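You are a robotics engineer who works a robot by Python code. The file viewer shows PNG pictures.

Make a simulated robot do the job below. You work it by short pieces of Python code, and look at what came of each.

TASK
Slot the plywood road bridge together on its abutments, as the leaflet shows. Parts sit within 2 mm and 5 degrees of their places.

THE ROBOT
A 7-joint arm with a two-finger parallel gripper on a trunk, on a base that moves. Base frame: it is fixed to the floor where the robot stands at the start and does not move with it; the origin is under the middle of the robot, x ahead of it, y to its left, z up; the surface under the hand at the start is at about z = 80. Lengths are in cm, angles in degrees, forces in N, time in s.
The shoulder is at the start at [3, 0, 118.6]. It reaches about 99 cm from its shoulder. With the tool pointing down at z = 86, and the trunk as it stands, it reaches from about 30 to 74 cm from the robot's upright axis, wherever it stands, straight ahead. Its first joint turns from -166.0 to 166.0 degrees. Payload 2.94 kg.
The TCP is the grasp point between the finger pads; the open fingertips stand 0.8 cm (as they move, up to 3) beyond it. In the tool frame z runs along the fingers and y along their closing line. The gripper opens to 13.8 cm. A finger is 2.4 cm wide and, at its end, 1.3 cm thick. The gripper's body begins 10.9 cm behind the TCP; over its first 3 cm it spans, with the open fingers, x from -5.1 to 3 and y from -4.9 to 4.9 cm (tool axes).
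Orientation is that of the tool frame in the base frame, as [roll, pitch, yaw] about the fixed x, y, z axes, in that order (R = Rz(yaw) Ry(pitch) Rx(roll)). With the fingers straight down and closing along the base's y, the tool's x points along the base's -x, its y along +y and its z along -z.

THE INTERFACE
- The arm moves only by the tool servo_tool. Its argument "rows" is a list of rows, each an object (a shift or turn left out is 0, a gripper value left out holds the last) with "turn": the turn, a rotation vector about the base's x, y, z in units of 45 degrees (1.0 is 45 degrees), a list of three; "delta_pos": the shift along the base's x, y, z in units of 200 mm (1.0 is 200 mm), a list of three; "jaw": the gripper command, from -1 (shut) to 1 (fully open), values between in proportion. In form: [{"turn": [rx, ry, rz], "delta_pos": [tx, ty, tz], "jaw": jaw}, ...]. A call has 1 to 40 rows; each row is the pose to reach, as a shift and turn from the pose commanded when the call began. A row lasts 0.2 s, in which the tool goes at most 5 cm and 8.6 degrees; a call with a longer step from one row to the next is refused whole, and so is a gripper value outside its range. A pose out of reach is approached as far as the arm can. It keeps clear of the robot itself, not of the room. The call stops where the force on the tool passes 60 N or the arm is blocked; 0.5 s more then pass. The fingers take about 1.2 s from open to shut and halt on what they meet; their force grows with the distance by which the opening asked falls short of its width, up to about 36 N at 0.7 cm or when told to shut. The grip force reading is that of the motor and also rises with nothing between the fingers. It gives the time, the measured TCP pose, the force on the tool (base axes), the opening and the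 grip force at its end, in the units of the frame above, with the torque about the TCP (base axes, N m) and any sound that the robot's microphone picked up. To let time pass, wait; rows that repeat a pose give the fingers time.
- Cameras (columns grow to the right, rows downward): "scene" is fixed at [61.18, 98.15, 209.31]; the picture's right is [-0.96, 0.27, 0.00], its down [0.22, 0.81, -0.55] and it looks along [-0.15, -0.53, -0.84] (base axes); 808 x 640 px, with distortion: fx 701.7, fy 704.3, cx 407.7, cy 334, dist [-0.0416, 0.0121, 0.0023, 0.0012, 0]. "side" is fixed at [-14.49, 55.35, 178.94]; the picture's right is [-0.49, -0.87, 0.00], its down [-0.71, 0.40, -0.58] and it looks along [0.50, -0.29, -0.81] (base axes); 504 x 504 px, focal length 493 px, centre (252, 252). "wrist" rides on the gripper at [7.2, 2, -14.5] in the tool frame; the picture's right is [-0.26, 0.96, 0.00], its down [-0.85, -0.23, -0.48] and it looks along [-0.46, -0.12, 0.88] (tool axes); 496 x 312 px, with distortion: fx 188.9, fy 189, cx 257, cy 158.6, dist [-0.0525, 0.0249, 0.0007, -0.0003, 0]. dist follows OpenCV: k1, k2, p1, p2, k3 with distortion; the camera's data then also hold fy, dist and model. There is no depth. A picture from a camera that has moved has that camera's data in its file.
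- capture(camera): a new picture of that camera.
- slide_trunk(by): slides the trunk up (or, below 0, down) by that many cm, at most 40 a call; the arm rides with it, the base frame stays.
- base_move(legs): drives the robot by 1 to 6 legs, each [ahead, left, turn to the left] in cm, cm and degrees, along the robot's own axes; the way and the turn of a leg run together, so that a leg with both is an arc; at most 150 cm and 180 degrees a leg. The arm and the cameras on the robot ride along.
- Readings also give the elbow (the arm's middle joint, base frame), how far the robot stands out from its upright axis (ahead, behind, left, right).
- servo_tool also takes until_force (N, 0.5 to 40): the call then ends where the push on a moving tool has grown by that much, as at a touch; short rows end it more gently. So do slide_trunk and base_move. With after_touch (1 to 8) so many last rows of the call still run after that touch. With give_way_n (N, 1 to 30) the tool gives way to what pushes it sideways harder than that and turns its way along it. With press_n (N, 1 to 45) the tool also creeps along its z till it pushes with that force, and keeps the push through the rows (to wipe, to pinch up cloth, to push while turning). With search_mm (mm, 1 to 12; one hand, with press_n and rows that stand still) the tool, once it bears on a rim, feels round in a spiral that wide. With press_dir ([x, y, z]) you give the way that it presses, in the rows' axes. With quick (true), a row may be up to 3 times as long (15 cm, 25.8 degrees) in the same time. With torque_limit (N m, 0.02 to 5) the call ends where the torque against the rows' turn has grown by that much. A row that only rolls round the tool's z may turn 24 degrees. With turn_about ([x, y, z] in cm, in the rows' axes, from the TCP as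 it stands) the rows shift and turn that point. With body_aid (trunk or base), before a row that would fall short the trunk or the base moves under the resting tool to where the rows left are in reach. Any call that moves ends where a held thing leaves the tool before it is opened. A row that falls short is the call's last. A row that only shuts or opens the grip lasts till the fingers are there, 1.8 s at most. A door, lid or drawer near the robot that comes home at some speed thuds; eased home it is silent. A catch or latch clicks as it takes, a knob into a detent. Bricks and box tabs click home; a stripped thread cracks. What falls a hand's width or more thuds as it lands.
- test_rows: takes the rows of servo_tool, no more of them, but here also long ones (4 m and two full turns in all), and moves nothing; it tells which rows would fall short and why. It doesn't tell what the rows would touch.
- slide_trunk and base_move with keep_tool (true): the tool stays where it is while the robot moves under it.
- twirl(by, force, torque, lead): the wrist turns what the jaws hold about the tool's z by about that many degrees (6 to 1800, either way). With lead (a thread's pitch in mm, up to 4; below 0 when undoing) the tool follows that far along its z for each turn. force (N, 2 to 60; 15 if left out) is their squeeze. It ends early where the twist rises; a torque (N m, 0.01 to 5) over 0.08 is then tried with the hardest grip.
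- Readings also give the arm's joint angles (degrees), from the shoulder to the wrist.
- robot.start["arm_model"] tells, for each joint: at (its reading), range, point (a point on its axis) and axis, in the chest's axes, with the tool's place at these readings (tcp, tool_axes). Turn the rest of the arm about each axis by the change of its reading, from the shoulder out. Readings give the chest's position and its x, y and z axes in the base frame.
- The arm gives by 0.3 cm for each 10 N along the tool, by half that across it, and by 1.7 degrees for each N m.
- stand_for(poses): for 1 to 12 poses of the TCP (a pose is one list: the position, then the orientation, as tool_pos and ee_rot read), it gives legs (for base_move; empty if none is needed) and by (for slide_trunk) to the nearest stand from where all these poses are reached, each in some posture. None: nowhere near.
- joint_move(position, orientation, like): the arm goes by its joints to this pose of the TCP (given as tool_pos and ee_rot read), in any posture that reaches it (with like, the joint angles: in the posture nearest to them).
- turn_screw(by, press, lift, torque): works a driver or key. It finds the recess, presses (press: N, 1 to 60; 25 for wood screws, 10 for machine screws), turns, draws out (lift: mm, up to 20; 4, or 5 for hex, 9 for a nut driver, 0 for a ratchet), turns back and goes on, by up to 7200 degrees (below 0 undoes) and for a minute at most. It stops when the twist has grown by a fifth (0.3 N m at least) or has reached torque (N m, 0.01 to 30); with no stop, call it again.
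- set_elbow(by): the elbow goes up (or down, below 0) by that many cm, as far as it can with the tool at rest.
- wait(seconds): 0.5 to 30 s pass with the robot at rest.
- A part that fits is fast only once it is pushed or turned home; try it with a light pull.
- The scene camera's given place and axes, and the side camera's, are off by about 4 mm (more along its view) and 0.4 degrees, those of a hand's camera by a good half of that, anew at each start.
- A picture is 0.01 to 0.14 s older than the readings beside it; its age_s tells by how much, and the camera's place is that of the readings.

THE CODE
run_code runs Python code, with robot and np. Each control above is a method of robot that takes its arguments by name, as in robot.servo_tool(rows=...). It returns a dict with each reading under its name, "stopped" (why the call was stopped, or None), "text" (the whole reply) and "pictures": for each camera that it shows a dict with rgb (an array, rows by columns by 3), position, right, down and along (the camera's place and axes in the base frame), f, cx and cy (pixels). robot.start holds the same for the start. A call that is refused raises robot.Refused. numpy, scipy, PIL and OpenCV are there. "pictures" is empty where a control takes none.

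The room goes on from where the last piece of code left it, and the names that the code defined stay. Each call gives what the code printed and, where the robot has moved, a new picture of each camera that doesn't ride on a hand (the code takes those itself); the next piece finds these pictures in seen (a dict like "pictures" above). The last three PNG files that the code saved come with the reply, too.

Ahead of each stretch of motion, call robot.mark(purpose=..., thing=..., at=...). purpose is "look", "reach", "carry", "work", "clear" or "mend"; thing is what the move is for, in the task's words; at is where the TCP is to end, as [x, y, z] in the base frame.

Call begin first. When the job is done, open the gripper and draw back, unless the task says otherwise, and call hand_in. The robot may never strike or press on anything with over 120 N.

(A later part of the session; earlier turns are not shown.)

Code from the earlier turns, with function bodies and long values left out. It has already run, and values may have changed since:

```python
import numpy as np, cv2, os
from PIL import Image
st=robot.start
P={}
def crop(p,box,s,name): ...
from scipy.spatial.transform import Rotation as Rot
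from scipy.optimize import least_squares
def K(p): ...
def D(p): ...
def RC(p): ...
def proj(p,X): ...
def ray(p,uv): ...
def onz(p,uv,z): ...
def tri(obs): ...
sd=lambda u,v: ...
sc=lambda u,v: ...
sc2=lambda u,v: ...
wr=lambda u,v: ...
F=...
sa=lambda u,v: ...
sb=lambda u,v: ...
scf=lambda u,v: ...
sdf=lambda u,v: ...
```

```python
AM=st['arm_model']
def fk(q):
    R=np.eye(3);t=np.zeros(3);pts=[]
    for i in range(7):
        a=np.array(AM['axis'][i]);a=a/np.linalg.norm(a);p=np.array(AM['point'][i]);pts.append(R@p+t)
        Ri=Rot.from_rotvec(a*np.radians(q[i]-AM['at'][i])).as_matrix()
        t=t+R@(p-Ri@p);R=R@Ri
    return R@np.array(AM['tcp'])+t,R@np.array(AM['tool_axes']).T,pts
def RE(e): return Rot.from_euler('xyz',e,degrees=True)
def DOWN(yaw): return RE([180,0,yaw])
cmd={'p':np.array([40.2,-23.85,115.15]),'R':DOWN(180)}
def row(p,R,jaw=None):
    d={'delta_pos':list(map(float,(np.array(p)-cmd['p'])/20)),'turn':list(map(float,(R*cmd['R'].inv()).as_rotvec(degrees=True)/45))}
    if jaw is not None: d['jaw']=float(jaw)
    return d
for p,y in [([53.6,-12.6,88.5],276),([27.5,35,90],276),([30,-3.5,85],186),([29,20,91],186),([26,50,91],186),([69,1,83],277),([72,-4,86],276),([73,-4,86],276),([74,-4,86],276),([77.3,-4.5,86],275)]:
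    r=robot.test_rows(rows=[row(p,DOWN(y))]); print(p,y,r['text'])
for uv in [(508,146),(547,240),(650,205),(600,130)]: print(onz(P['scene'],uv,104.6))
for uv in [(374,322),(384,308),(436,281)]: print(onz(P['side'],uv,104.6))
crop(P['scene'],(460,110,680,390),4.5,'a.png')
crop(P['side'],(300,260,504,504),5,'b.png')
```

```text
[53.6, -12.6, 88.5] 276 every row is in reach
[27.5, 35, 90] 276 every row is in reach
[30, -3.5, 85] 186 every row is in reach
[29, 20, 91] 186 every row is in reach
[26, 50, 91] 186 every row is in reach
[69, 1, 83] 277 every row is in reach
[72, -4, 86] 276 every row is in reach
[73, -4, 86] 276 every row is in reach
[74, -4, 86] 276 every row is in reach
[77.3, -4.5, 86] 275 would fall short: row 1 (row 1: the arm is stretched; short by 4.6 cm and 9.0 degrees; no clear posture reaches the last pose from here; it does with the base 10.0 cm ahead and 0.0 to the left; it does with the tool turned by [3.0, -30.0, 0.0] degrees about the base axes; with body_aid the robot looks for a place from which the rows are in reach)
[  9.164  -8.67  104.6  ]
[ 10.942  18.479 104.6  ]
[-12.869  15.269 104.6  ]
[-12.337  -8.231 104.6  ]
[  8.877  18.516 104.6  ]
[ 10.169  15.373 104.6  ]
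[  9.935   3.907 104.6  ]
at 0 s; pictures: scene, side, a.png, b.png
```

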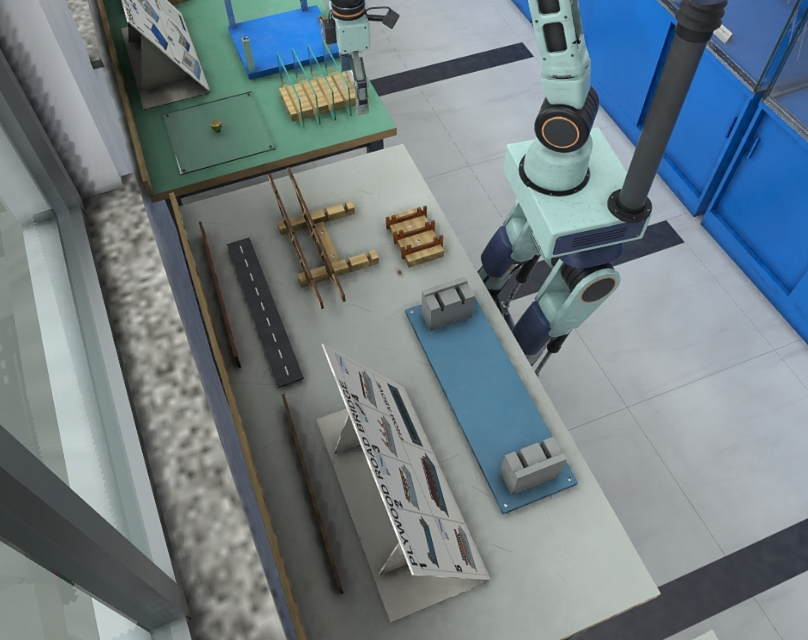

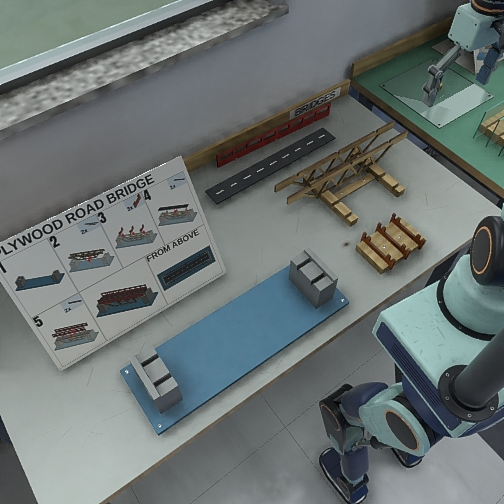

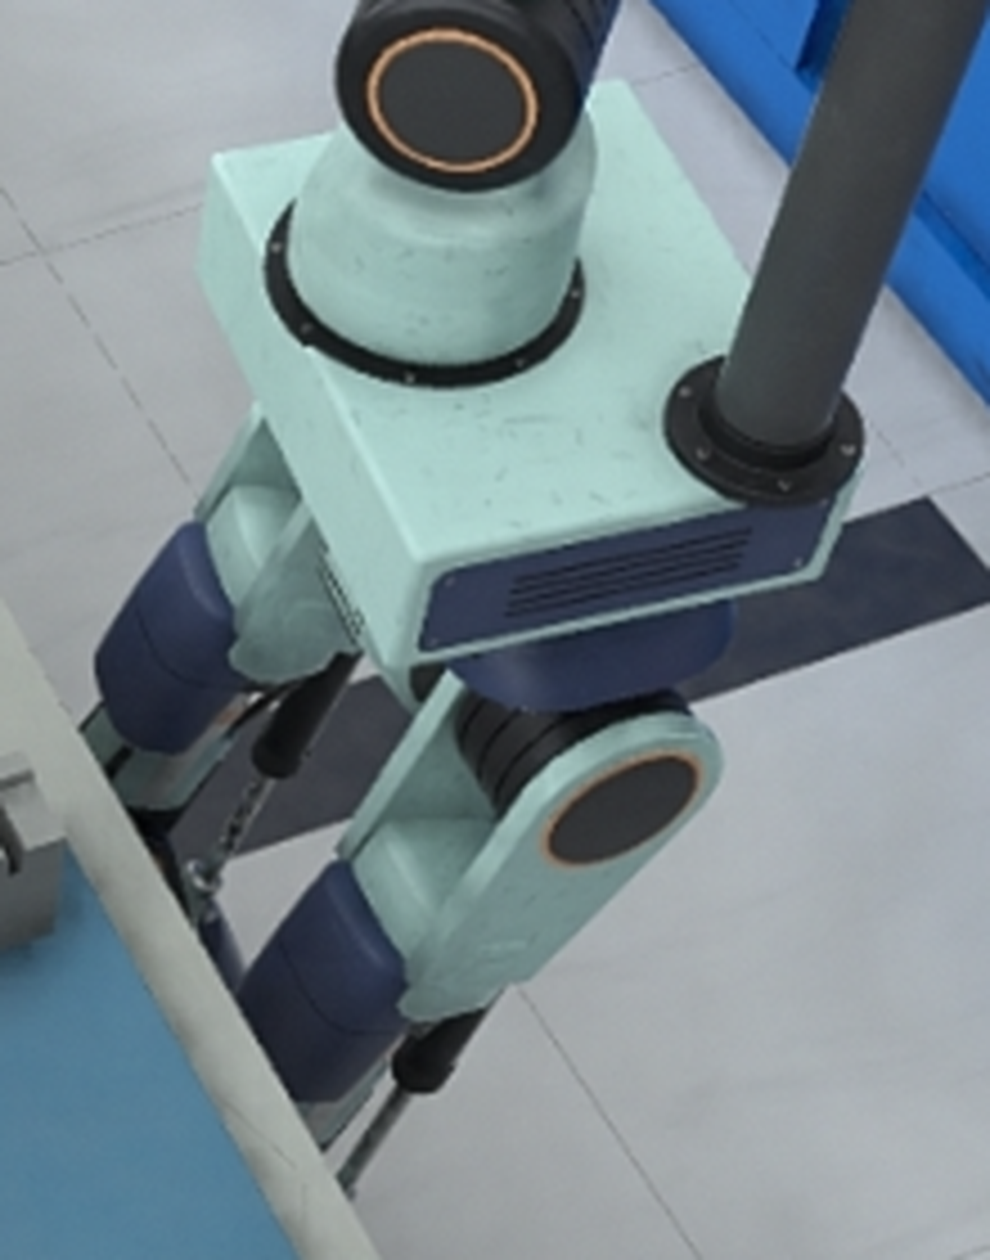

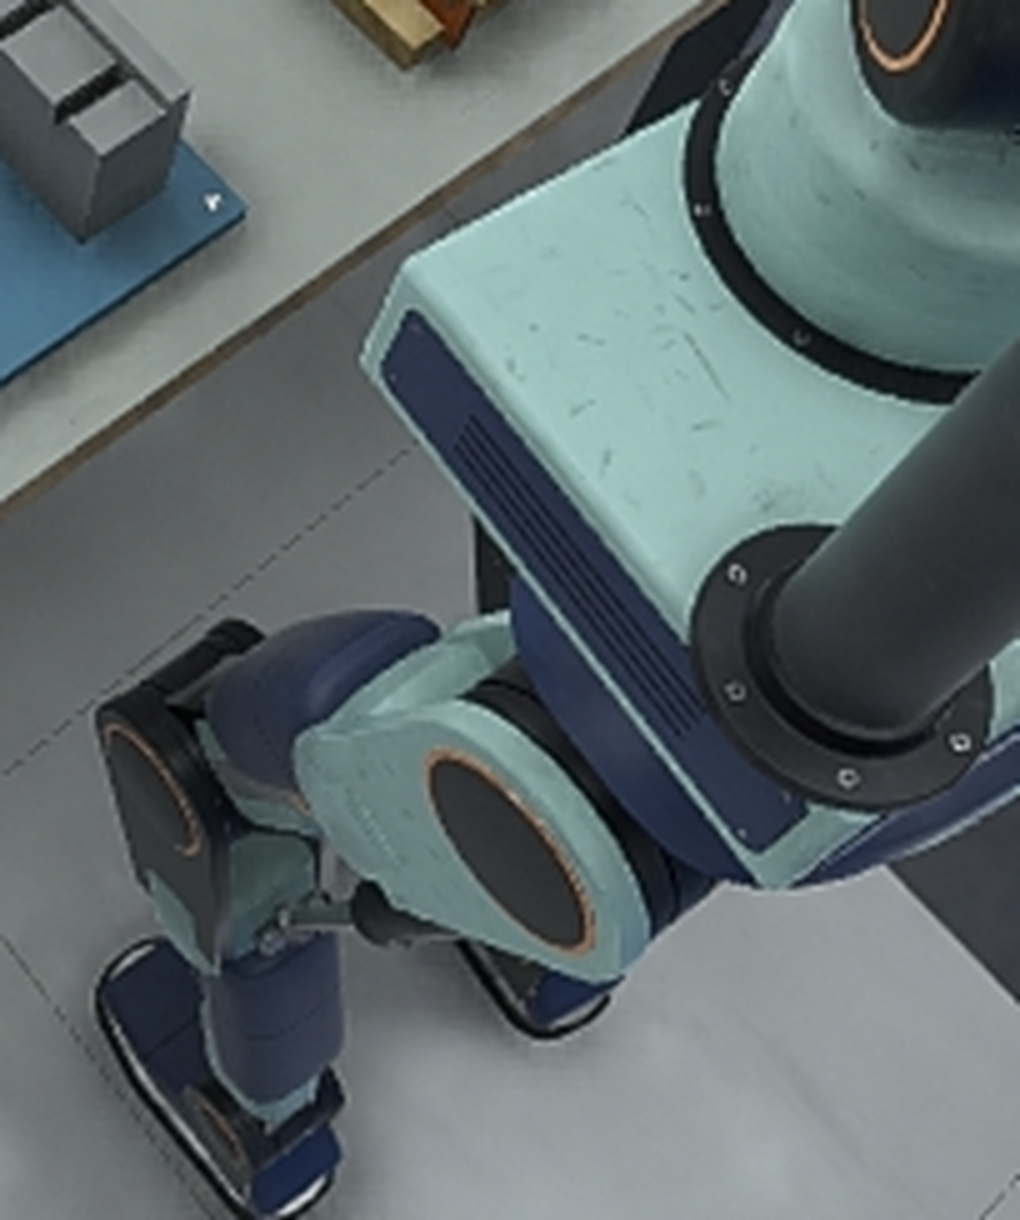

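```python
from scipy.spatial.transform import Slerp
import time
cmd['jaw']=1.0
def JAW(g): return g/13.8*2-1
def plan(wps,vmax=4.3,wmax=7.5,blend=0.0,ramp=2.0):
    """wps: list of (pos,R,jaw|None). returns poses, one per row, on a rounded path"""
    Ps=[cmd['p']]+[np.array(w[0],float) for w in wps]; Rs=[cmd['R']]+[w[1] for w in wps]
    Js=[cmd['jaw']]
    for w in wps: Js.append(w[2] if len(w)>2 and w[2] is not None else Js[-1])
    T=[0]
    for i in range(len(wps)):
        T.append(T[-1]+max(np.linalg.norm(Ps[i+1]-Ps[i])/vmax,np.degrees((Rs[i+1]*Rs[i].inv()).magnitude())/wmax,1e-3))
    T=np.array(T); rv=np.array([(R*cmd['R'].inv()).as_rotvec() for R in Rs])
    V=np.c_[np.array(Ps),rv,Js]
    def at(s):
        h=min(blend,s,T[-1]-s); ss=s+np.linspace(-h,h,21)
        return np.array([np.interp(ss,T,V[:,k]).mean() for k in range(7)])
    n=max(2,int(np.ceil(T[-1])))
    while True:
        k=np.arange(n)+.5; w=np.minimum(1,np.minimum(k,n-k)/ramp+.1)
        if w.sum()>=T[-1]: break
        n+=1
    S=np.minimum(np.cumsum(w)/w.sum()*T[-1],T[-1])
    out=[]
    for s in S:
        v=at(s); out.append((v[:3],Rot.from_rotvec(v[3:6])*cmd['R'],float(np.clip(v[6],-1,1))))
    return out
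LOG=[]
def brief(r):
    print({k:r.get(k) for k in ['stopped','clock','tool_pos','ee_rot','wrist_force','wrist_torque','finger_gap','finger_force','joint angles','chest position']})
    ex=[l for l in r['text'].split('\n') if l.split(':')[0] not in st]
    if ex: print('   ',ex)
def run(poses,**kw):
    rows=[row(*p) for p in poses]
    r=robot.servo_tool(rows=rows,**kw); LOG.append(r)
    if r['stopped'] or kw.get('press_n') or kw.get('give_way_n'):
        cmd['p']=np.array(r['tool_pos']); cmd['R']=poses[-1][1] if not kw.get('give_way_n') and (poses[-1][1]*RE(r['ee_rot']).inv()).magnitude()<0.02 else RE(r['ee_rot'])
    else:
        cmd['p']=np.array(poses[-1][0],float); cmd['R']=poses[-1][1]
    if len(poses[-1])>2 and poses[-1][2] is not None: cmd['jaw']=poses[-1][2]
    brief(r); return r
W=[dict(P['wrist'],tool_pos=st['tool_pos'],ee_rot=st['ee_rot'],gap=13.79)]
SC=[P['scene']];SD=[P['side']]
def snap(r=None,show=True):
    c=robot.capture(camera='wrist'); p=dict(c['pictures']['wrist'])
    rr=c if 'tool_pos' in c else LOG[-1]
    p.update(tool_pos=rr['tool_pos'],ee_rot=rr['ee_rot'],gap=rr['finger_gap']); W.append(p)
    SC.append(robot.capture(camera='scene')['pictures']['scene']); SD.append(robot.capture(camera='side')['pictures']['side'])
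    print('snap',len(W)-1,p['position'],p['right'],p['down'],p['along'])
    if show: crop(p,(0,0,496,312),3,'w.png')
    return p
robot.mark(purpose='reach',thing='first truss',at=[53.6,-12.6,88.5])
r=run(plan([([53.6,-12.8,99],DOWN(276),JAW(3.0))]))
print(list(r['pictures']))
snap(r)
```

```text
{'stopped': None, 'clock': 3.5, 'tool_pos': [53.63, -12.81, 98.92], 'ee_rot': [179.7, -0.1, -83.9], 'wrist_force': [0.2, 0.4, -0.1], 'wrist_torque': [0.03, -0.02, 0.02], 'finger_gap': 2.99, 'finger_force': 0.1, 'joint angles': [30.1, 36.8, 22.0, 95.4, -16.9, 51.3, -97.4], 'chest position': [-0.01, -0.03, 118.56]}
    ["joints allow a turn about the tool's z of: [320.0, -100.0]"]
[]
snap 1 [ 52.44 -20.05 113.58] [-0.987  0.159  0.003] [0.141 0.87  0.473] [ 0.072  0.467 -0.881]
at 4 s; pictures: scene, side, w.png
```

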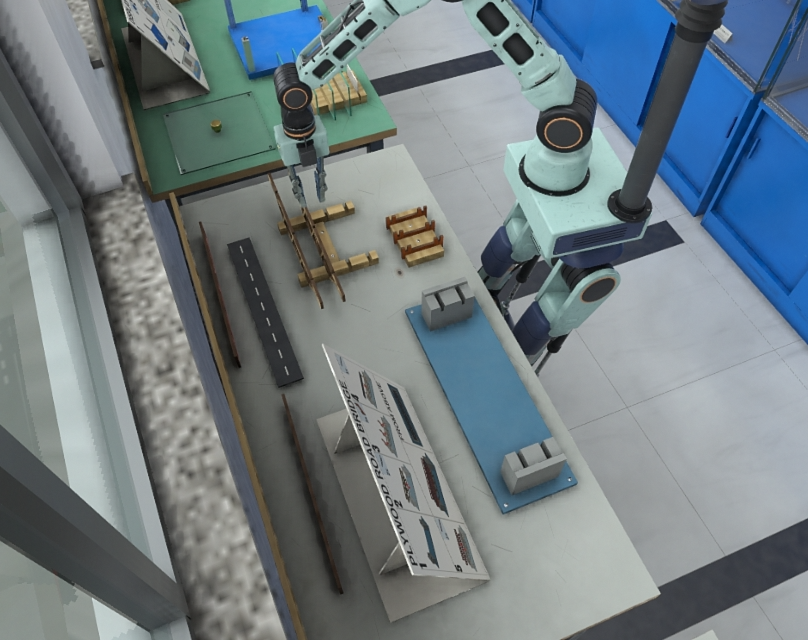

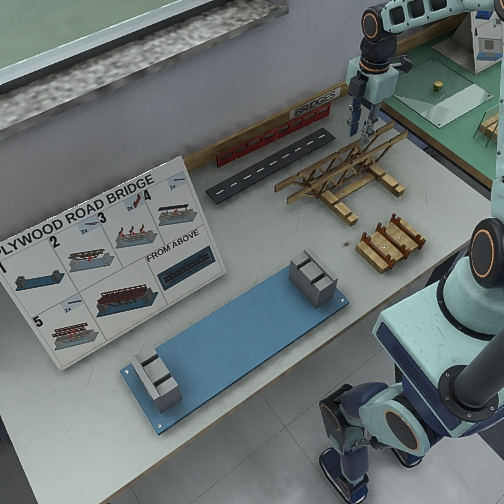

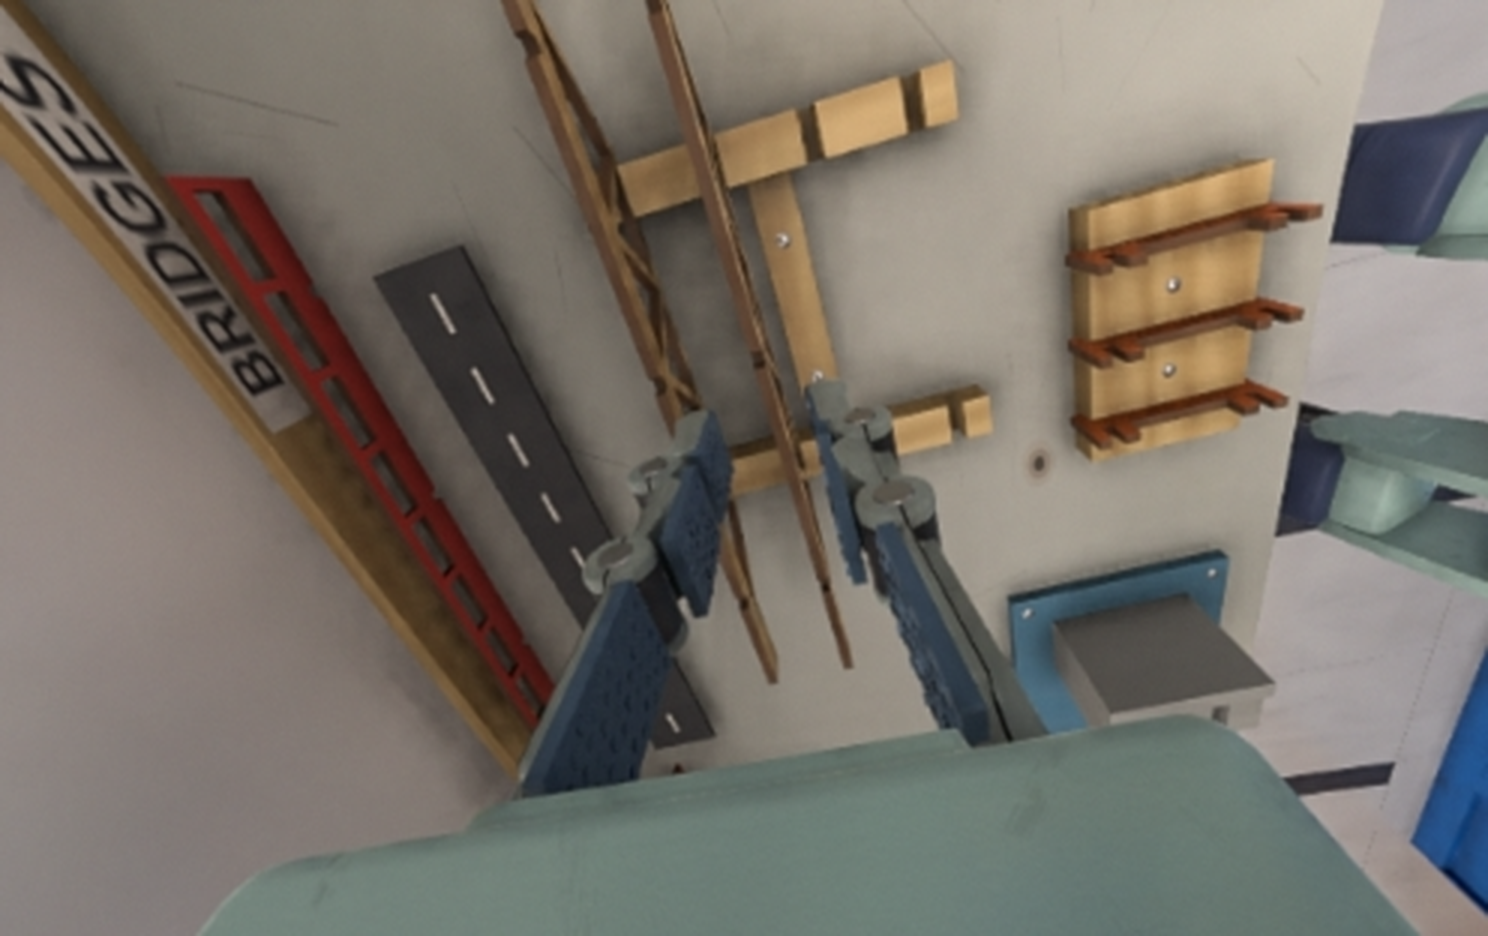

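```python
crop(W[1],(150,0,340,150),8,'a.png')
crop(W[1],(320,40,450,250),7,'b.png')
crop(W[1],(190,110,330,260),9,'c.png')
```

```text
at 4 s; pictures: a.png, b.png, c.png
```

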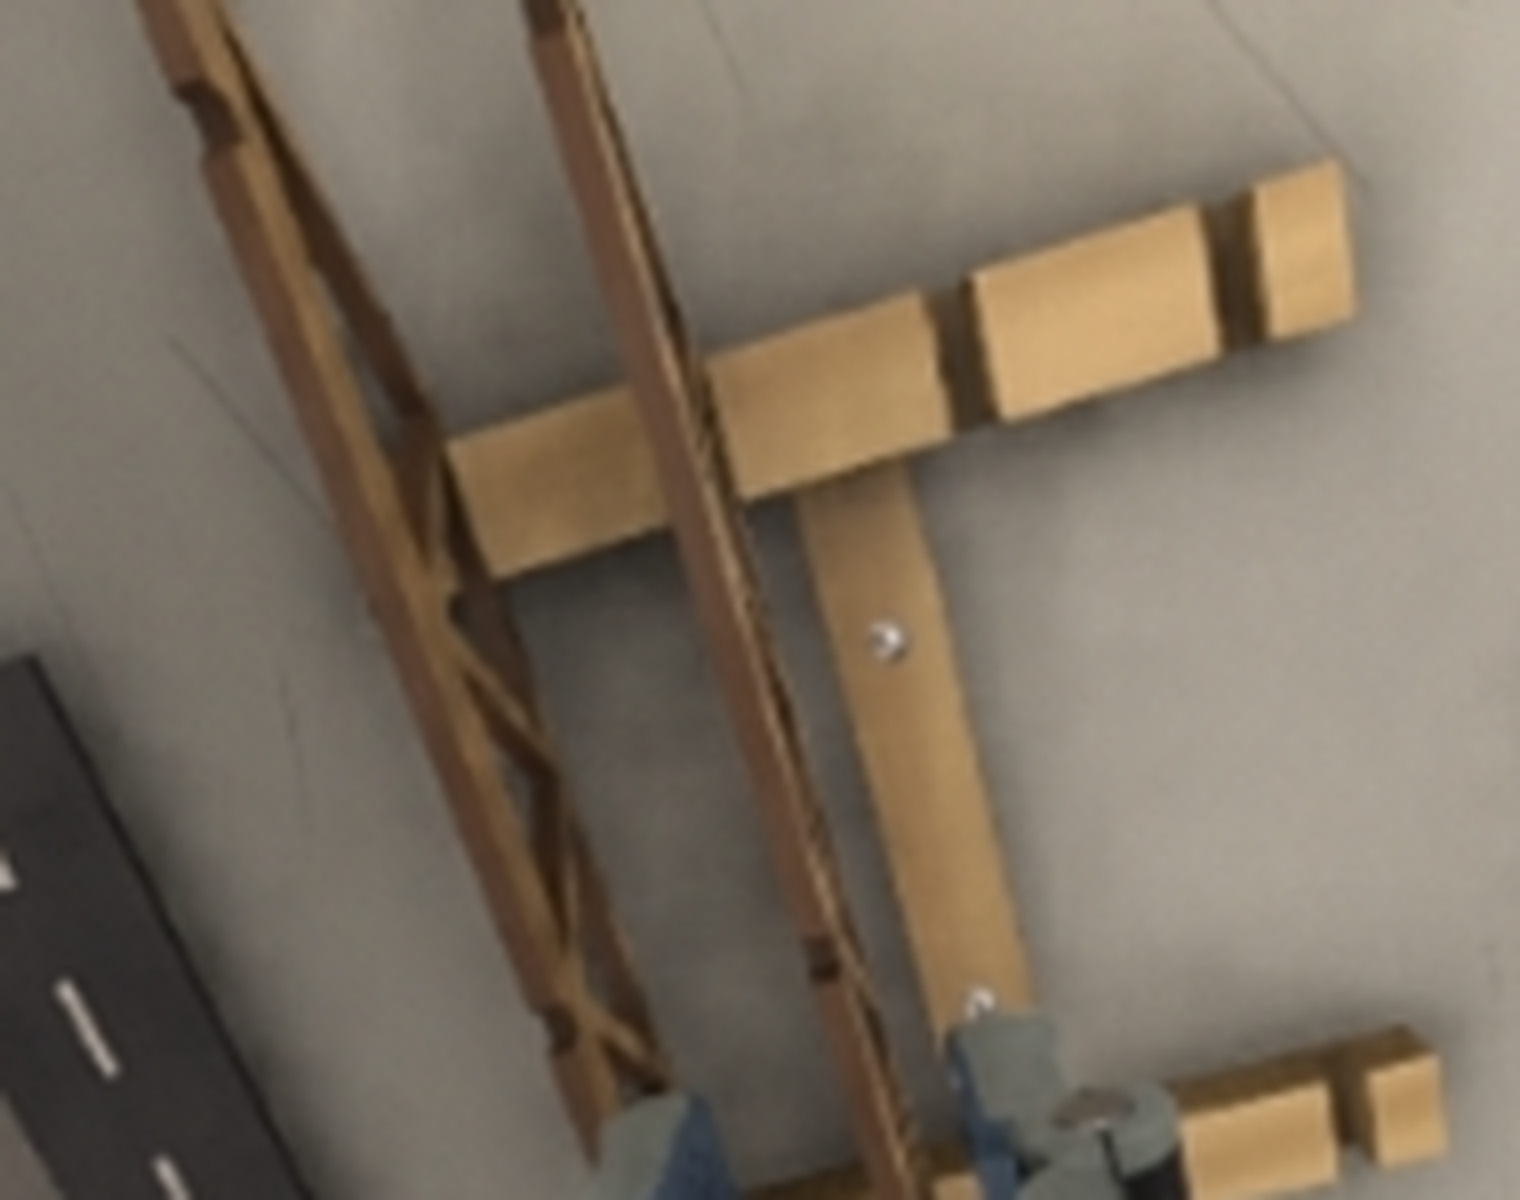

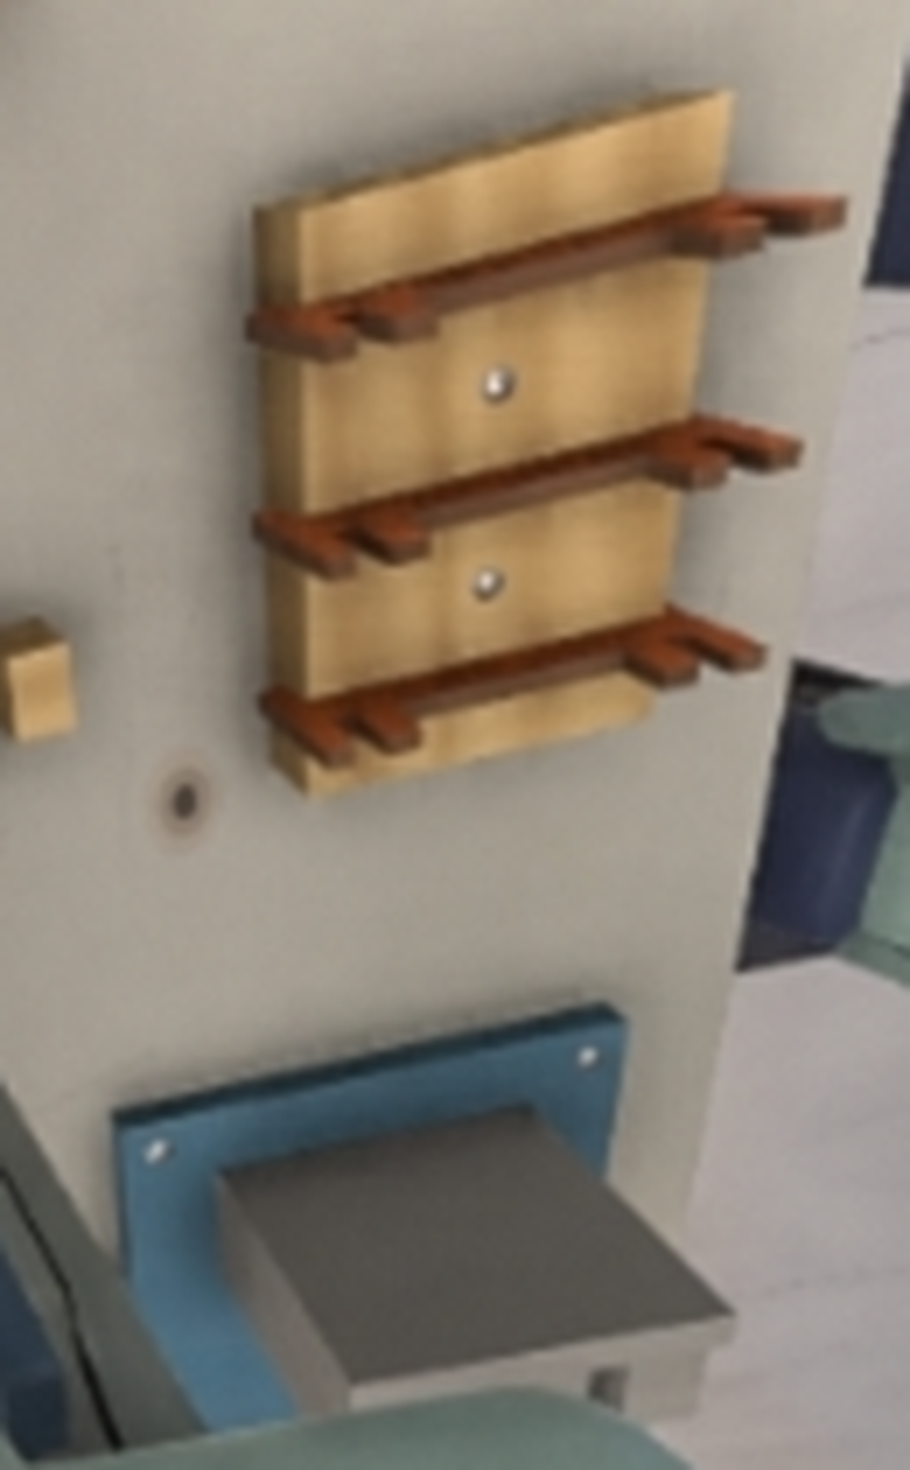

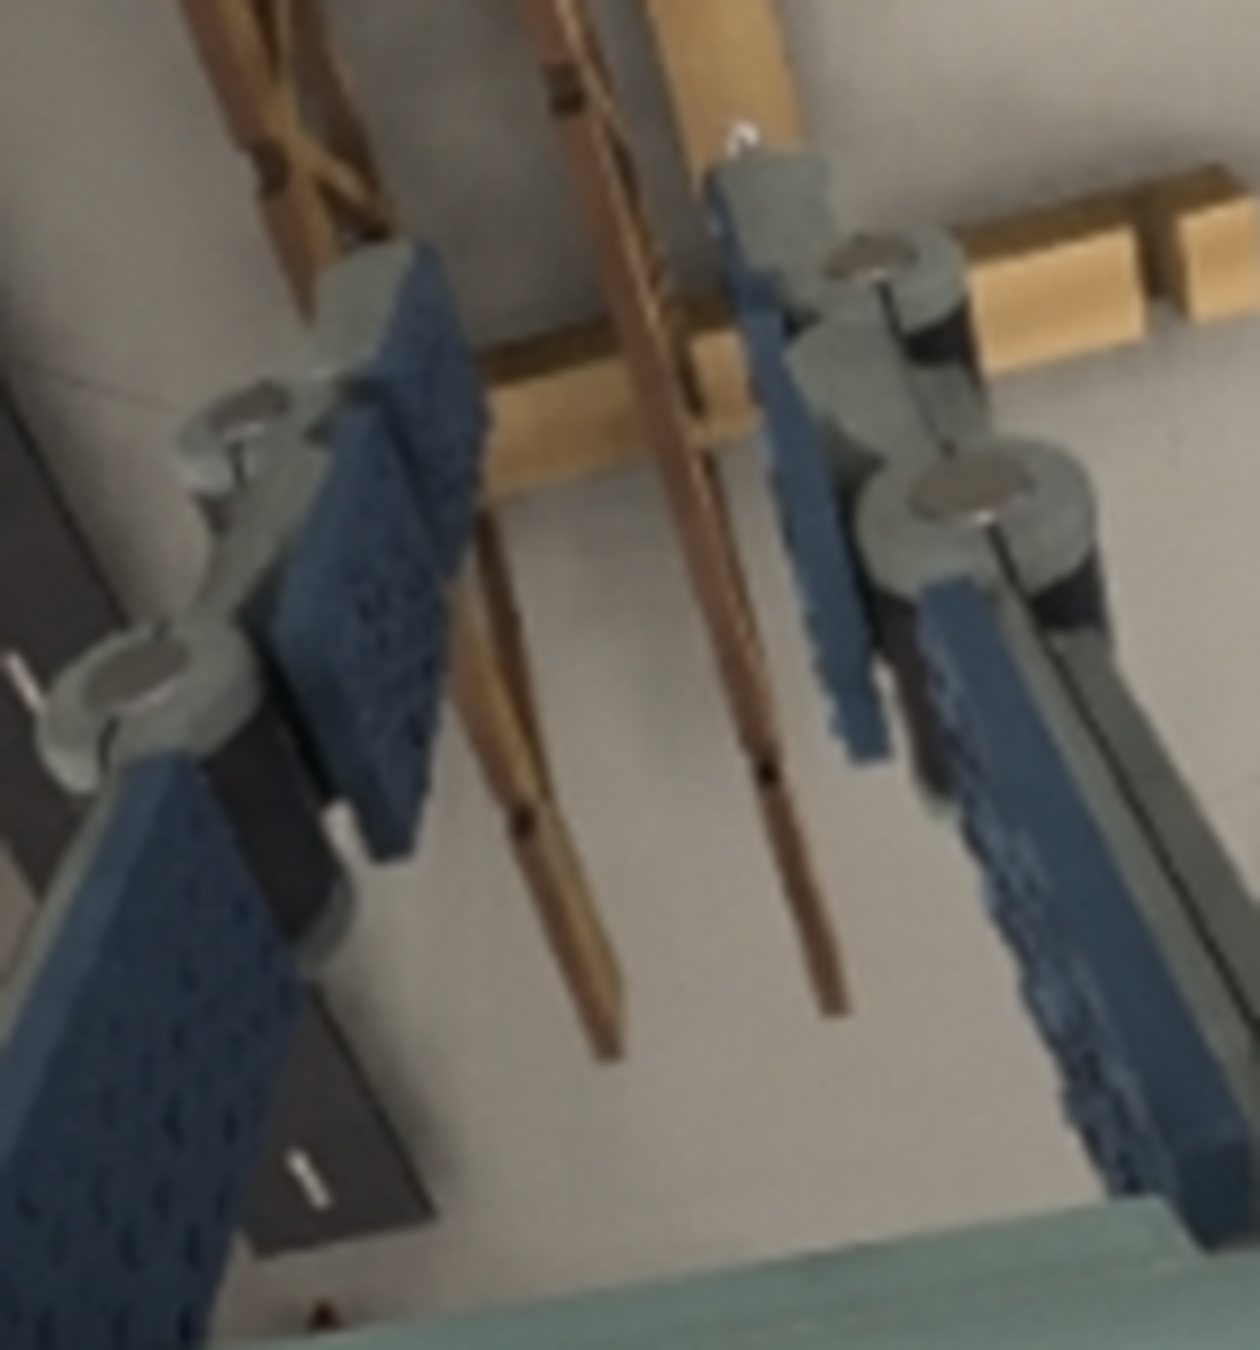

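```python
V={'scene':P['scene'],'side':P['side'],'w0':W[0],'w1':W[1]}
prm={};prior={}
def addp(n,v,s=None,m=None):
    prm[n]=np.array(v,float).copy()
    if s is not None: prior[n]=(np.array(v if m is None else m,float).copy(),np.array(s,float))
for c in ['scene','side']: addp(c,np.zeros(6),[.4,.4,.7,.4,.4,.4])
addp('wrist',np.zeros(6),[.2,.2,.3,.22,.22,.22])
for c in ['w0','w1']: addp(c,np.zeros(6),[.03]*3+[.04]*3)
addp('wpp',[0.25,0.25],[.25,.25])
def corr(p,e):
    R=RC(p); q=dict(p); q['position']=p['position']+R.T@e[:3]
    R2=Rot.from_rotvec(e[3:],degrees=True).as_matrix()@R; q['right'],q['down'],q['along']=R2; return q
def cam(v,pr=None):
    pr=pr or prm
    if v[0]=='w':
        q=corr(V[v],pr['wrist']+pr.get(v,np.zeros(6))); q['cx']=q['cx']+pr['wpp'][0]; q['cy']=q['cy']+pr['wpp'][1]; return q
    return corr(V[v],pr['scene' if v.startswith('scene') else 'side'])
def blob(p,uv,r=5,sign=1):
    g=p['rgb'].astype(float).mean(2)*sign; uv=np.array(uv,float)
    x,y=int(uv[0]),int(uv[1]); s=g[y-r:y+r+1,x-r:x+r+1]
    c=s[r-2:r+3,r-2:r+3]; pk=np.unravel_index(c.argmax(),c.shape); pk=(pk[0]+r-2,pk[1]+r-2)
    bg=np.percentile(s,30); th=bg+.3*(s[pk]-bg)
    from scipy import ndimage as ni
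    L,n=ni.label(s>th,np.ones((3,3))); w=(s-th)*(L==L[pk]); yy,xx=np.mgrid[y-r:y+r+1,x-r:x+r+1]
    return np.array([(w*xx).sum()/w.sum()+.5,(w*yy).sum()/w.sum()+.5])
OB=[] # (name,view,uv,sigma)
nm={id(P['scene']):'scene',id(P['side']):'side',id(P['wrist']):'w0'}
for k in ['scr1','scr2','scr3','scr4','ps far+y','ps near+y','ps far-y','A+ near in top','A+ wall near out','A- far in top','A- near in top','A- near in bot','A- far in bot','leaf top -y','tab near -y','deck near+y','deck far-y','deck near-y','deck far+y']:
    for p,uv in F[k]: OB.append((k,nm[id(p)],uv,.5))
wa=lambda u,v:np.array([150+u/8,v/8]); wb=lambda u,v:np.array([320+u/7,40+v/7]); wc=lambda u,v:np.array([190+u/9,110+v/9])
OB+=[('scr1','w1',wb(487,583),.4),('scr2','w1',wb(497,385),.4),('scr4','w1',wa(888,641),.4),('ps far-y','w1',wb(157,1151),.4),('ps near-y','w1',wb(588,1057),.4),('ps near-y','side',sb(810,722)[1],.4),
 ('deck near+y','w1',wc(438,1218),.5),('deck far-y','w1',np.array([373,278])/3,.5)]
for v,uv in [('side',sd(937,956)[1]),('scene',sc(1072,587)[1]),('w0',wr(874,128)[1]),('w1',wb(184,802))]: OB.append(('stain',v,blob(V[v],uv,4,-1),.2))
dash={'side':[sd(*a)[1] for a in [(790,308),(720,347),(648,386),(574,427),(500,467),(422,510),(344,552),(263,597),(180,641)]],
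'scene':[sc(*a)[1] for a in [(282,472),(308,540),(334,610),(360,682),(388,756),(416,834),(446,913),(476,994),(508,1079)]],
'w0':[wr(*a)[1] for a in [(762,464),(797,452),(832,441),(866,430)]]+[None]*3+[wr(1019,379)[1],wr(1059,367)[1]],
'w1':[np.array(a)/3 for a in [(443,313),(483,385),(518,450),(551,507)]]+[None]*4+[wc(310,1180)]}
for v,l in dash.items():
    for i,uv in enumerate(l):
        if uv is not None: OB.append((f'dash{i}',v,blob(V[v],uv,9 if v=='w1' else 6),.2))
def initpts():
    for k in set(o[0] for o in OB):
        if k not in prm: addp(k,tri([(cam(v),uv) for n,v,uv,s in OB if n==k])[0])
initpts()
def res_pts(pr,C):
    out=[]
    for v in C:
        o=[x for x in OB if x[1]==v]
        if o: out.append(((proj(C[v],[pr[x[0]] if isinstance(x[0],str) else x[0](pr) for x in o])-np.array([x[2] for x in o]))/np.array([x[3] for x in o])[:,None]).ravel())
    return np.concatenate(out)
def res_flat(pr,C):
    z=np.array([pr[f'dash{i}'][2] for i in range(9)]); z2=np.array([pr[k][2] for k in ['ps far+y','ps near+y','ps far-y','ps near-y']])
    return np.r_[(z-z.mean())/.01,(z2-z2.mean())/.01]
RES=[res_pts,res_flat]
def solve(names=None,res=None,views=None,verbose=True):
    names=names or list(prm); res=res or RES; sz=[prm[n].size for n in names]; off=np.r_[0,np.cumsum(sz)]
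    def un(x):
        pr=dict(prm)
        for i,n in enumerate(names): pr[n]=x[off[i]:off[i+1]].reshape(prm[n].shape)
        return pr
    def f(x):
        pr=un(x); C={v:cam(v,pr) for v in (views or V)}
        r=np.concatenate([g(pr,C) for g in res]); r=np.sign(r)*np.sqrt(2*4*(np.sqrt(1+r*r/4)-1))
        return np.concatenate([r]+[((pr[n]-prior[n][0])/prior[n][1]).ravel() for n in names if n in prior])
    s=least_squares(f,np.concatenate([prm[n].ravel() for n in names]),method='lm',diff_step=None,max_nfev=20*(off[-1]+1),xtol=1e-6,ftol=1e-6)
    prm.update({k:np.array(v) for k,v in un(s.x).items()})
    sd_=np.sqrt(np.diag(np.linalg.pinv(s.jac.T@s.jac)))
    global SDV; SDV={n:sd_[off[i]:off[i+1]] for i,n in enumerate(names)}
    if verbose: print('rms',np.sqrt((s.fun**2).mean()),len(s.fun))
t=time.time();solve();print(time.time()-t)
for n in sorted(prm): print(n,prm[n],SDV[n])
for n,v,uv,s in OB:
    e=proj(cam(v),prm[n])[0]-uv
    if np.abs(e).max()>1.5*s: print('  ',n,v,e)
```

```text
rms 0.3814440593579137 219
0.7366251945495605
A+ near in top [21.049 51.39  88.938] [0.194 0.218 0.321]
A+ wall near out [20.405 56.473 89.495] [0.205 0.23  0.317]
A- far in bot [34.952 17.793 81.22 ] [0.13  0.174 0.36 ]
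A- far in top [34.96  17.698 88.836] [0.122 0.169 0.334]
A- near in bot [25.037 16.641 81.191] [0.137 0.176 0.362]
A- near in top [25.001 16.654 88.947] [0.13  0.172 0.336]
dash0 [ 71.822 -16.455  81.144] [0.112 0.096 0.294]
dash1 [ 71.239 -11.98   81.144] [0.109 0.095 0.294]
dash2 [70.647 -7.509 81.144] [0.107 0.097 0.294]
dash3 [70.047 -3.014 81.145] [0.107 0.1   0.293]
dash4 [69.455  1.436 81.144] [0.112 0.109 0.294]
dash5 [68.858  5.917 81.144] [0.113 0.114 0.294]
dash6 [68.261 10.351 81.144] [0.115 0.119 0.294]
dash7 [67.673 14.803 81.142] [0.117 0.124 0.293]
dash8 [67.07  19.346 81.144] [0.121 0.134 0.293]
deck far+y [69.396 22.696 81.044] [0.152 0.162 0.312]
deck far-y [ 74.941 -19.005  81.055] [0.155 0.119 0.332]
deck near+y [63.894 21.845 80.981] [0.134 0.15  0.302]
deck near-y [ 69.36  -19.659  81.077] [0.154 0.154 0.345]
leaf top -y [ 58.931  31.178 106.549] [0.146 0.184 0.29 ]
ps far+y [32.102 59.138 81.068] [0.206 0.237 0.278]
ps far-y [37.542 11.776 81.068] [0.096 0.113 0.278]
ps near+y [18.59  57.574 81.068] [0.219 0.235 0.278]
ps near-y [24.015 10.169 81.068] [0.118 0.127 0.278]
scene [-0.369 -0.143 -0.191  0.026  0.246  0.063] [0.319 0.307 0.473 0.109 0.113 0.17 ]
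scr1 [30.763 -6.86  82.169] [0.081 0.081 0.283]
scr2 [ 31.311 -11.828  82.17 ] [0.081 0.076 0.285]
scr3 [51.109 -9.087 80.608] [0.103 0.11  0.323]
scr4 [ 52.079 -17.078  80.531] [0.079 0.078 0.314]
side [ 0.016  0.157 -0.092  0.12   0.165  0.079] [0.288 0.271 0.367 0.125 0.124 0.159]
stain [37.025 -0.486 79.932] [0.063 0.068 0.28 ]
tab near -y [ 24.903 -42.855  79.603] [0.146 0.268 0.498]
w0 [ 0.003 -0.004  0.001 -0.004 -0.011  0.016] [0.03  0.03  0.029 0.039 0.039 0.037]
w1 [-0.001 -0.001 -0.003  0.005  0.008 -0.013] [0.03  0.03  0.029 0.039 0.039 0.037]
wpp [0.144 0.273] [0.226 0.234]
wrist [ 0.071 -0.193 -0.194  0.025 -0.085  0.11 ] [0.099 0.135 0.214 0.11  0.106 0.131]
   dash0 w0 [ 0.331 -0.09 ]
at 4 s; pictures: none, as the robot has not moved
```

```python
def T2(*o): 
    X,e=tri([(cam(v),uv) for v,uv in o]); return X,np.round(np.array(e).ravel(),1)
print('N mid notch',*T2(('w1',wa(821,955)),('side',sd(967,466)[1]),('scene',sc(645,356)[1])))
print('N +notch',*T2(('w1',wc(765,769)),('side',sd(716,600)[1])))
print('N -notch',*T2(('w1',wa(545,10)),('side',sd(1199,335)[1])))
print('N +end',*T2(('w1',wc(837,1016)),('side',sd(586,677)[1]),('scene',sc(793,701)[1])))
print('N -end',*T2(('w0',wr(591,420)[1]),('side',sd(1302,273)[1]),('scene',sc(519,63)[1])))
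print('F mid notch',*T2(('w1',wa(553,1028)),('side',sd(886,402)[1])))
print('F +notch',*T2(('w1',wc(520,820)),('side',sd(643,533)[1])))
print('F -notch',*T2(('w1',wa(205,118)),('side',sd(1118,270)[1]),('scene',sc(456,184)[1])))
print('F +end',*T2(('w1',wc(610,1061)),('side',sd(510,603)[1]),('scene',sc(682,738)[1])))
print('F -end',*T2(('w0',wr(612,458)[1]),('side',sd(1225,214)[1]),('scene',sc(421,93)[1])))
def ortho(p,o,ex,ey,xr,yr,s):
    xs=np.arange(xr[0],xr[1],1/s)+.5/s; ys=np.arange(yr[1],yr[0],-1/s)-.5/s
    X=np.array(o)+xs[None,:,None]*np.array(ex)+ys[:,None,None]*np.array(ey)
    uv=(proj(p,X.reshape(-1,3))-.5).reshape(len(ys),len(xs),2).astype(np.float32)
    im=cv2.remap(p['rgb'],uv[...,0],uv[...,1],cv2.INTER_CUBIC)
    for x in range(int(np.ceil(xr[0])),int(xr[1])+1):
        u=int(round((x-xr[0])*s)); cv2.line(im,(u,0),(u,10 if x%5 else 18),(255,255,0),1); cv2.line(im,(u,im.shape[0]-8),(u,im.shape[0]),(255,255,0),1)
        if x%5==0 or s>60: cv2.putText(im,str(x),(u+2,24),0,.45,(255,255,0),1)
    for y in range(int(np.ceil(yr[0])),int(yr[1])+1):
        v=int(round((yr[1]-y)*s)); cv2.line(im,(0,v),(10,v),(255,255,0),1); cv2.putText(im,str(y),(12,v+4),0,.4,(255,255,0),1)
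    return im
def ax(yaw): a=np.radians(yaw); return np.array([np.cos(a),np.sin(a),0]),np.array([-np.sin(a),np.cos(a),0])
EZ=np.array([0,0,1.])
def save(ims,name,h=False): Image.fromarray(np.concatenate(ims,1 if h else 0)).save(name)
n_,l_=ax(6.6)
save([ortho(cam(v),[59.0,-12.2,0]-n_*.3,l_,EZ,(-23,23),(79,90),32) for v in ['side','w0']]+[ortho(cam(v),[54.0,-12.8,0]-n_*.3,l_,EZ,(-23,23),(79,90),32) for v in ['side']],'a.png')
# fingertips in the tool frame
def toolpose(v):
    p=V[v]; Rc=RC(p); M=RC(W[0])@DOWN(180).as_matrix()  # tool->cam
    R=Rc.T@M; return np.array(p['tool_pos']),R
def intool(v,uv,axis,val):
    p=cam(v); t,R=toolpose(v); o=R.T@(p['position']-t); d=R.T@ray(p,uv); return o+d*(val-o[axis])/d[axis]
print(Rot.from_matrix(toolpose('w1')[1]).as_euler('xyz',degrees=True))
for v in ['w0','w1']: t,R=toolpose(v); print(R.T@(V[v]['position']-t))
print('tipL',intool('w1',wc(432,240),0,1.2),intool('w1',wc(432,240),1,-1.5),intool('w1',wc(492,410),1,-1.5),'tipR',intool('w1',wc(703,175),0,1.2))
print('open',intool('w0',wr(449,398)[1],1,-6.9),intool('w0',wr(477,447)[1],1,-6.9),intool('w0',wr(831,307)[1],1,6.9),intool('w0',wr(833,362)[1],1,6.9))
```

```text
N mid notch [ 54.073 -12.837  87.641] [-0.1 -0.2  0.2 -0.4  0.4  0.5]
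N +notch [52.541  1.162 87.75 ] [-0.3  0.3  0.2  0.2]
N -notch [ 55.533 -26.592  87.732] [ 0.2 -0.4 -0.2 -0. ]
N +end [51.714  8.118 87.669] [-0.1  0.   0.  -0.   0.1  0. ]
N -end [ 56.471 -33.604  87.519] [0.3 0.6 0.5 0.3 0.1 0.3]
F mid notch [ 59.158 -12.156  87.361] [-0.1  0.1  0.1  0.1]
F +notch [57.435  1.702 87.659] [-0.1  0.1  0.1  0.1]
F -notch [ 60.741 -26.178  87.683] [-1.2  0.2  0.2  0.2  0.3  0. ]
F +end [56.736  8.728 87.654] [-0.1  0.1  0.1  0.2 -0.1 -0. ]
F -end [ 61.477 -32.902  87.615] [-0.   0.1 -0.1  0.2  0.  -0.2]
[179.738  -0.238 -83.947]
[  7.09   1.97 -14.58]
[  7.135   2.014 -14.622]
tipL [ 1.2   -1.438  2.495] [ 1.093 -1.5    2.793] [-1.164 -1.5    2.919] tipR [1.2   1.575 2.372]
open [ 1.206 -6.9    0.453] [-1.146 -6.9    0.599] [1.093 6.9   0.381] [-1.103  6.9    0.663]
at 4 s; pictures: a.png
```

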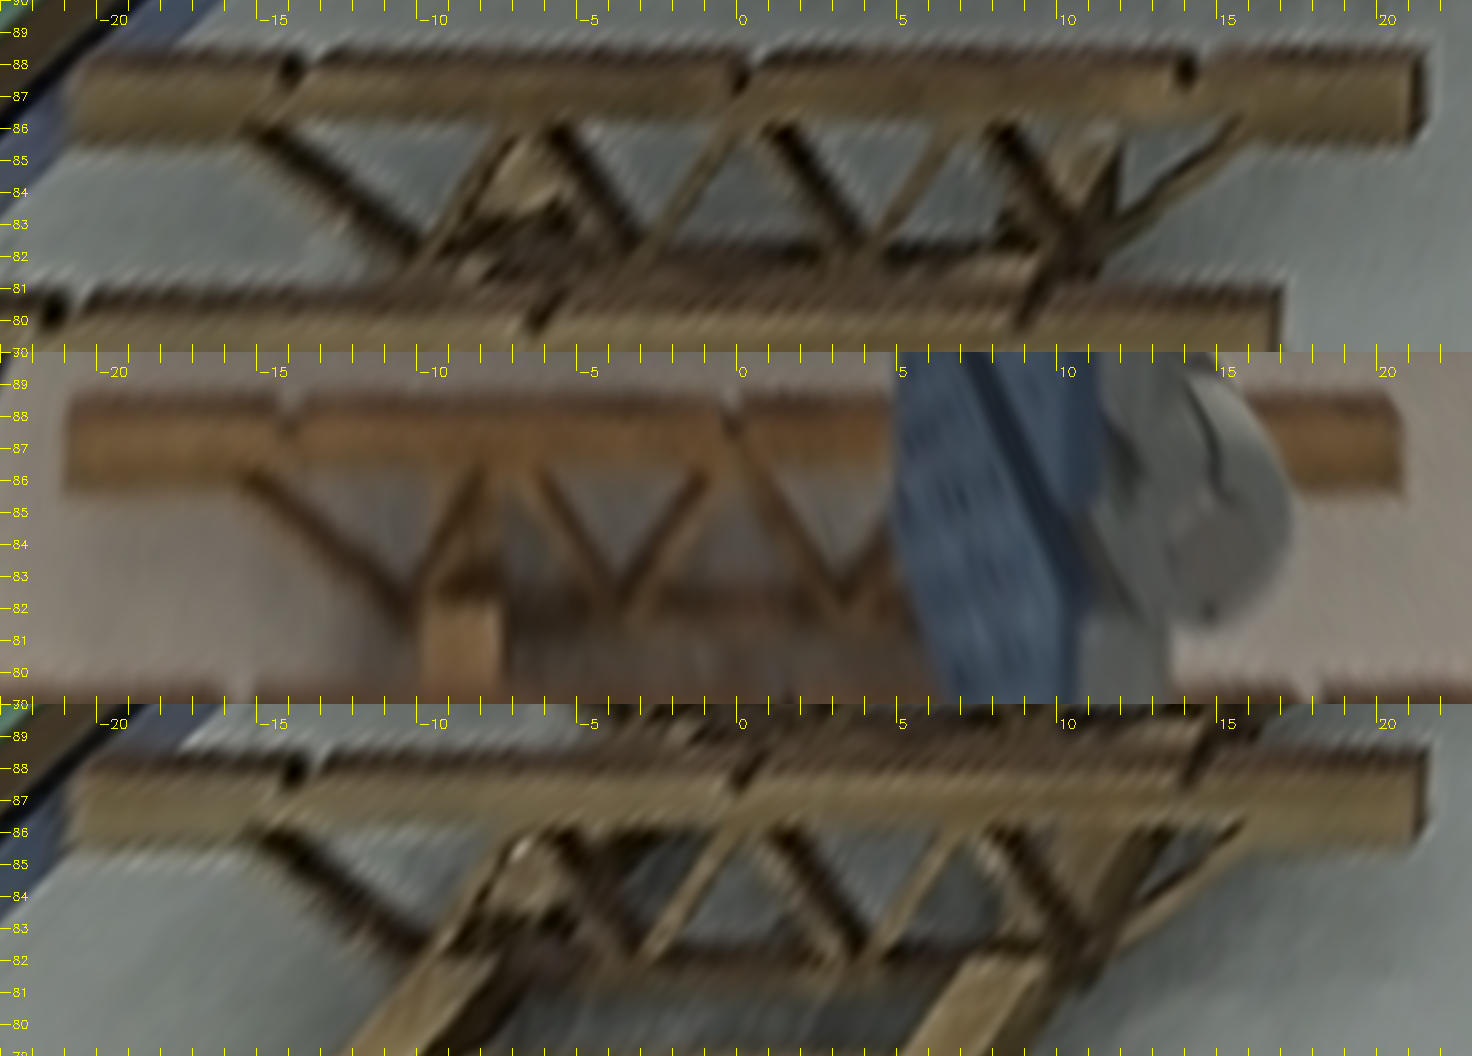

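```python
robot.mark(purpose='reach',thing='first truss',at=[54.05,-12.75,88.4])
r=run(plan([([54.05,-12.75,93],DOWN(276.5)),([54.05,-12.75,88.4],DOWN(276.5))],vmax=3,blend=1))
def newview(show=True):
    snap(show=show); v=f'w{len(W)-1}'; V[v]=W[-1]; addp(v,np.zeros(6),[.03]*3+[.04]*3)
    t,R=toolpose(v); print(v,'tool from cam',Rot.from_matrix(R).as_euler('xyz',degrees=True),'offset',R.T@(V[v]['position']-t)); return v
v=newview()
```

```text
{'stopped': None, 'clock': 5.2, 'tool_pos': [54.14, -12.89, 88.17], 'ee_rot': [179.7, -0.2, -83.5], 'wrist_force': [-0.5, 0.4, -0.1], 'wrist_torque': [-0.02, 0.01, -0.04], 'finger_gap': 2.99, 'finger_force': 0.1, 'joint angles': [27.2, 48.3, 18.1, 95.0, -21.3, 40.4, -94.7], 'chest position': [-0.01, -0.04, 118.56]}
    ["joints allow a turn about the tool's z of: [330.0, -100.0]"]
snap 2 [ 53.04 -20.23 102.65] [-0.988  0.152  0.004] [0.136 0.87  0.475] [ 0.069  0.469 -0.88 ]
w2 tool from cam [179.75   -0.128 -83.563] offset [  7.203   1.979 -14.455]
at 5 s; pictures: scene, side, w.png
```

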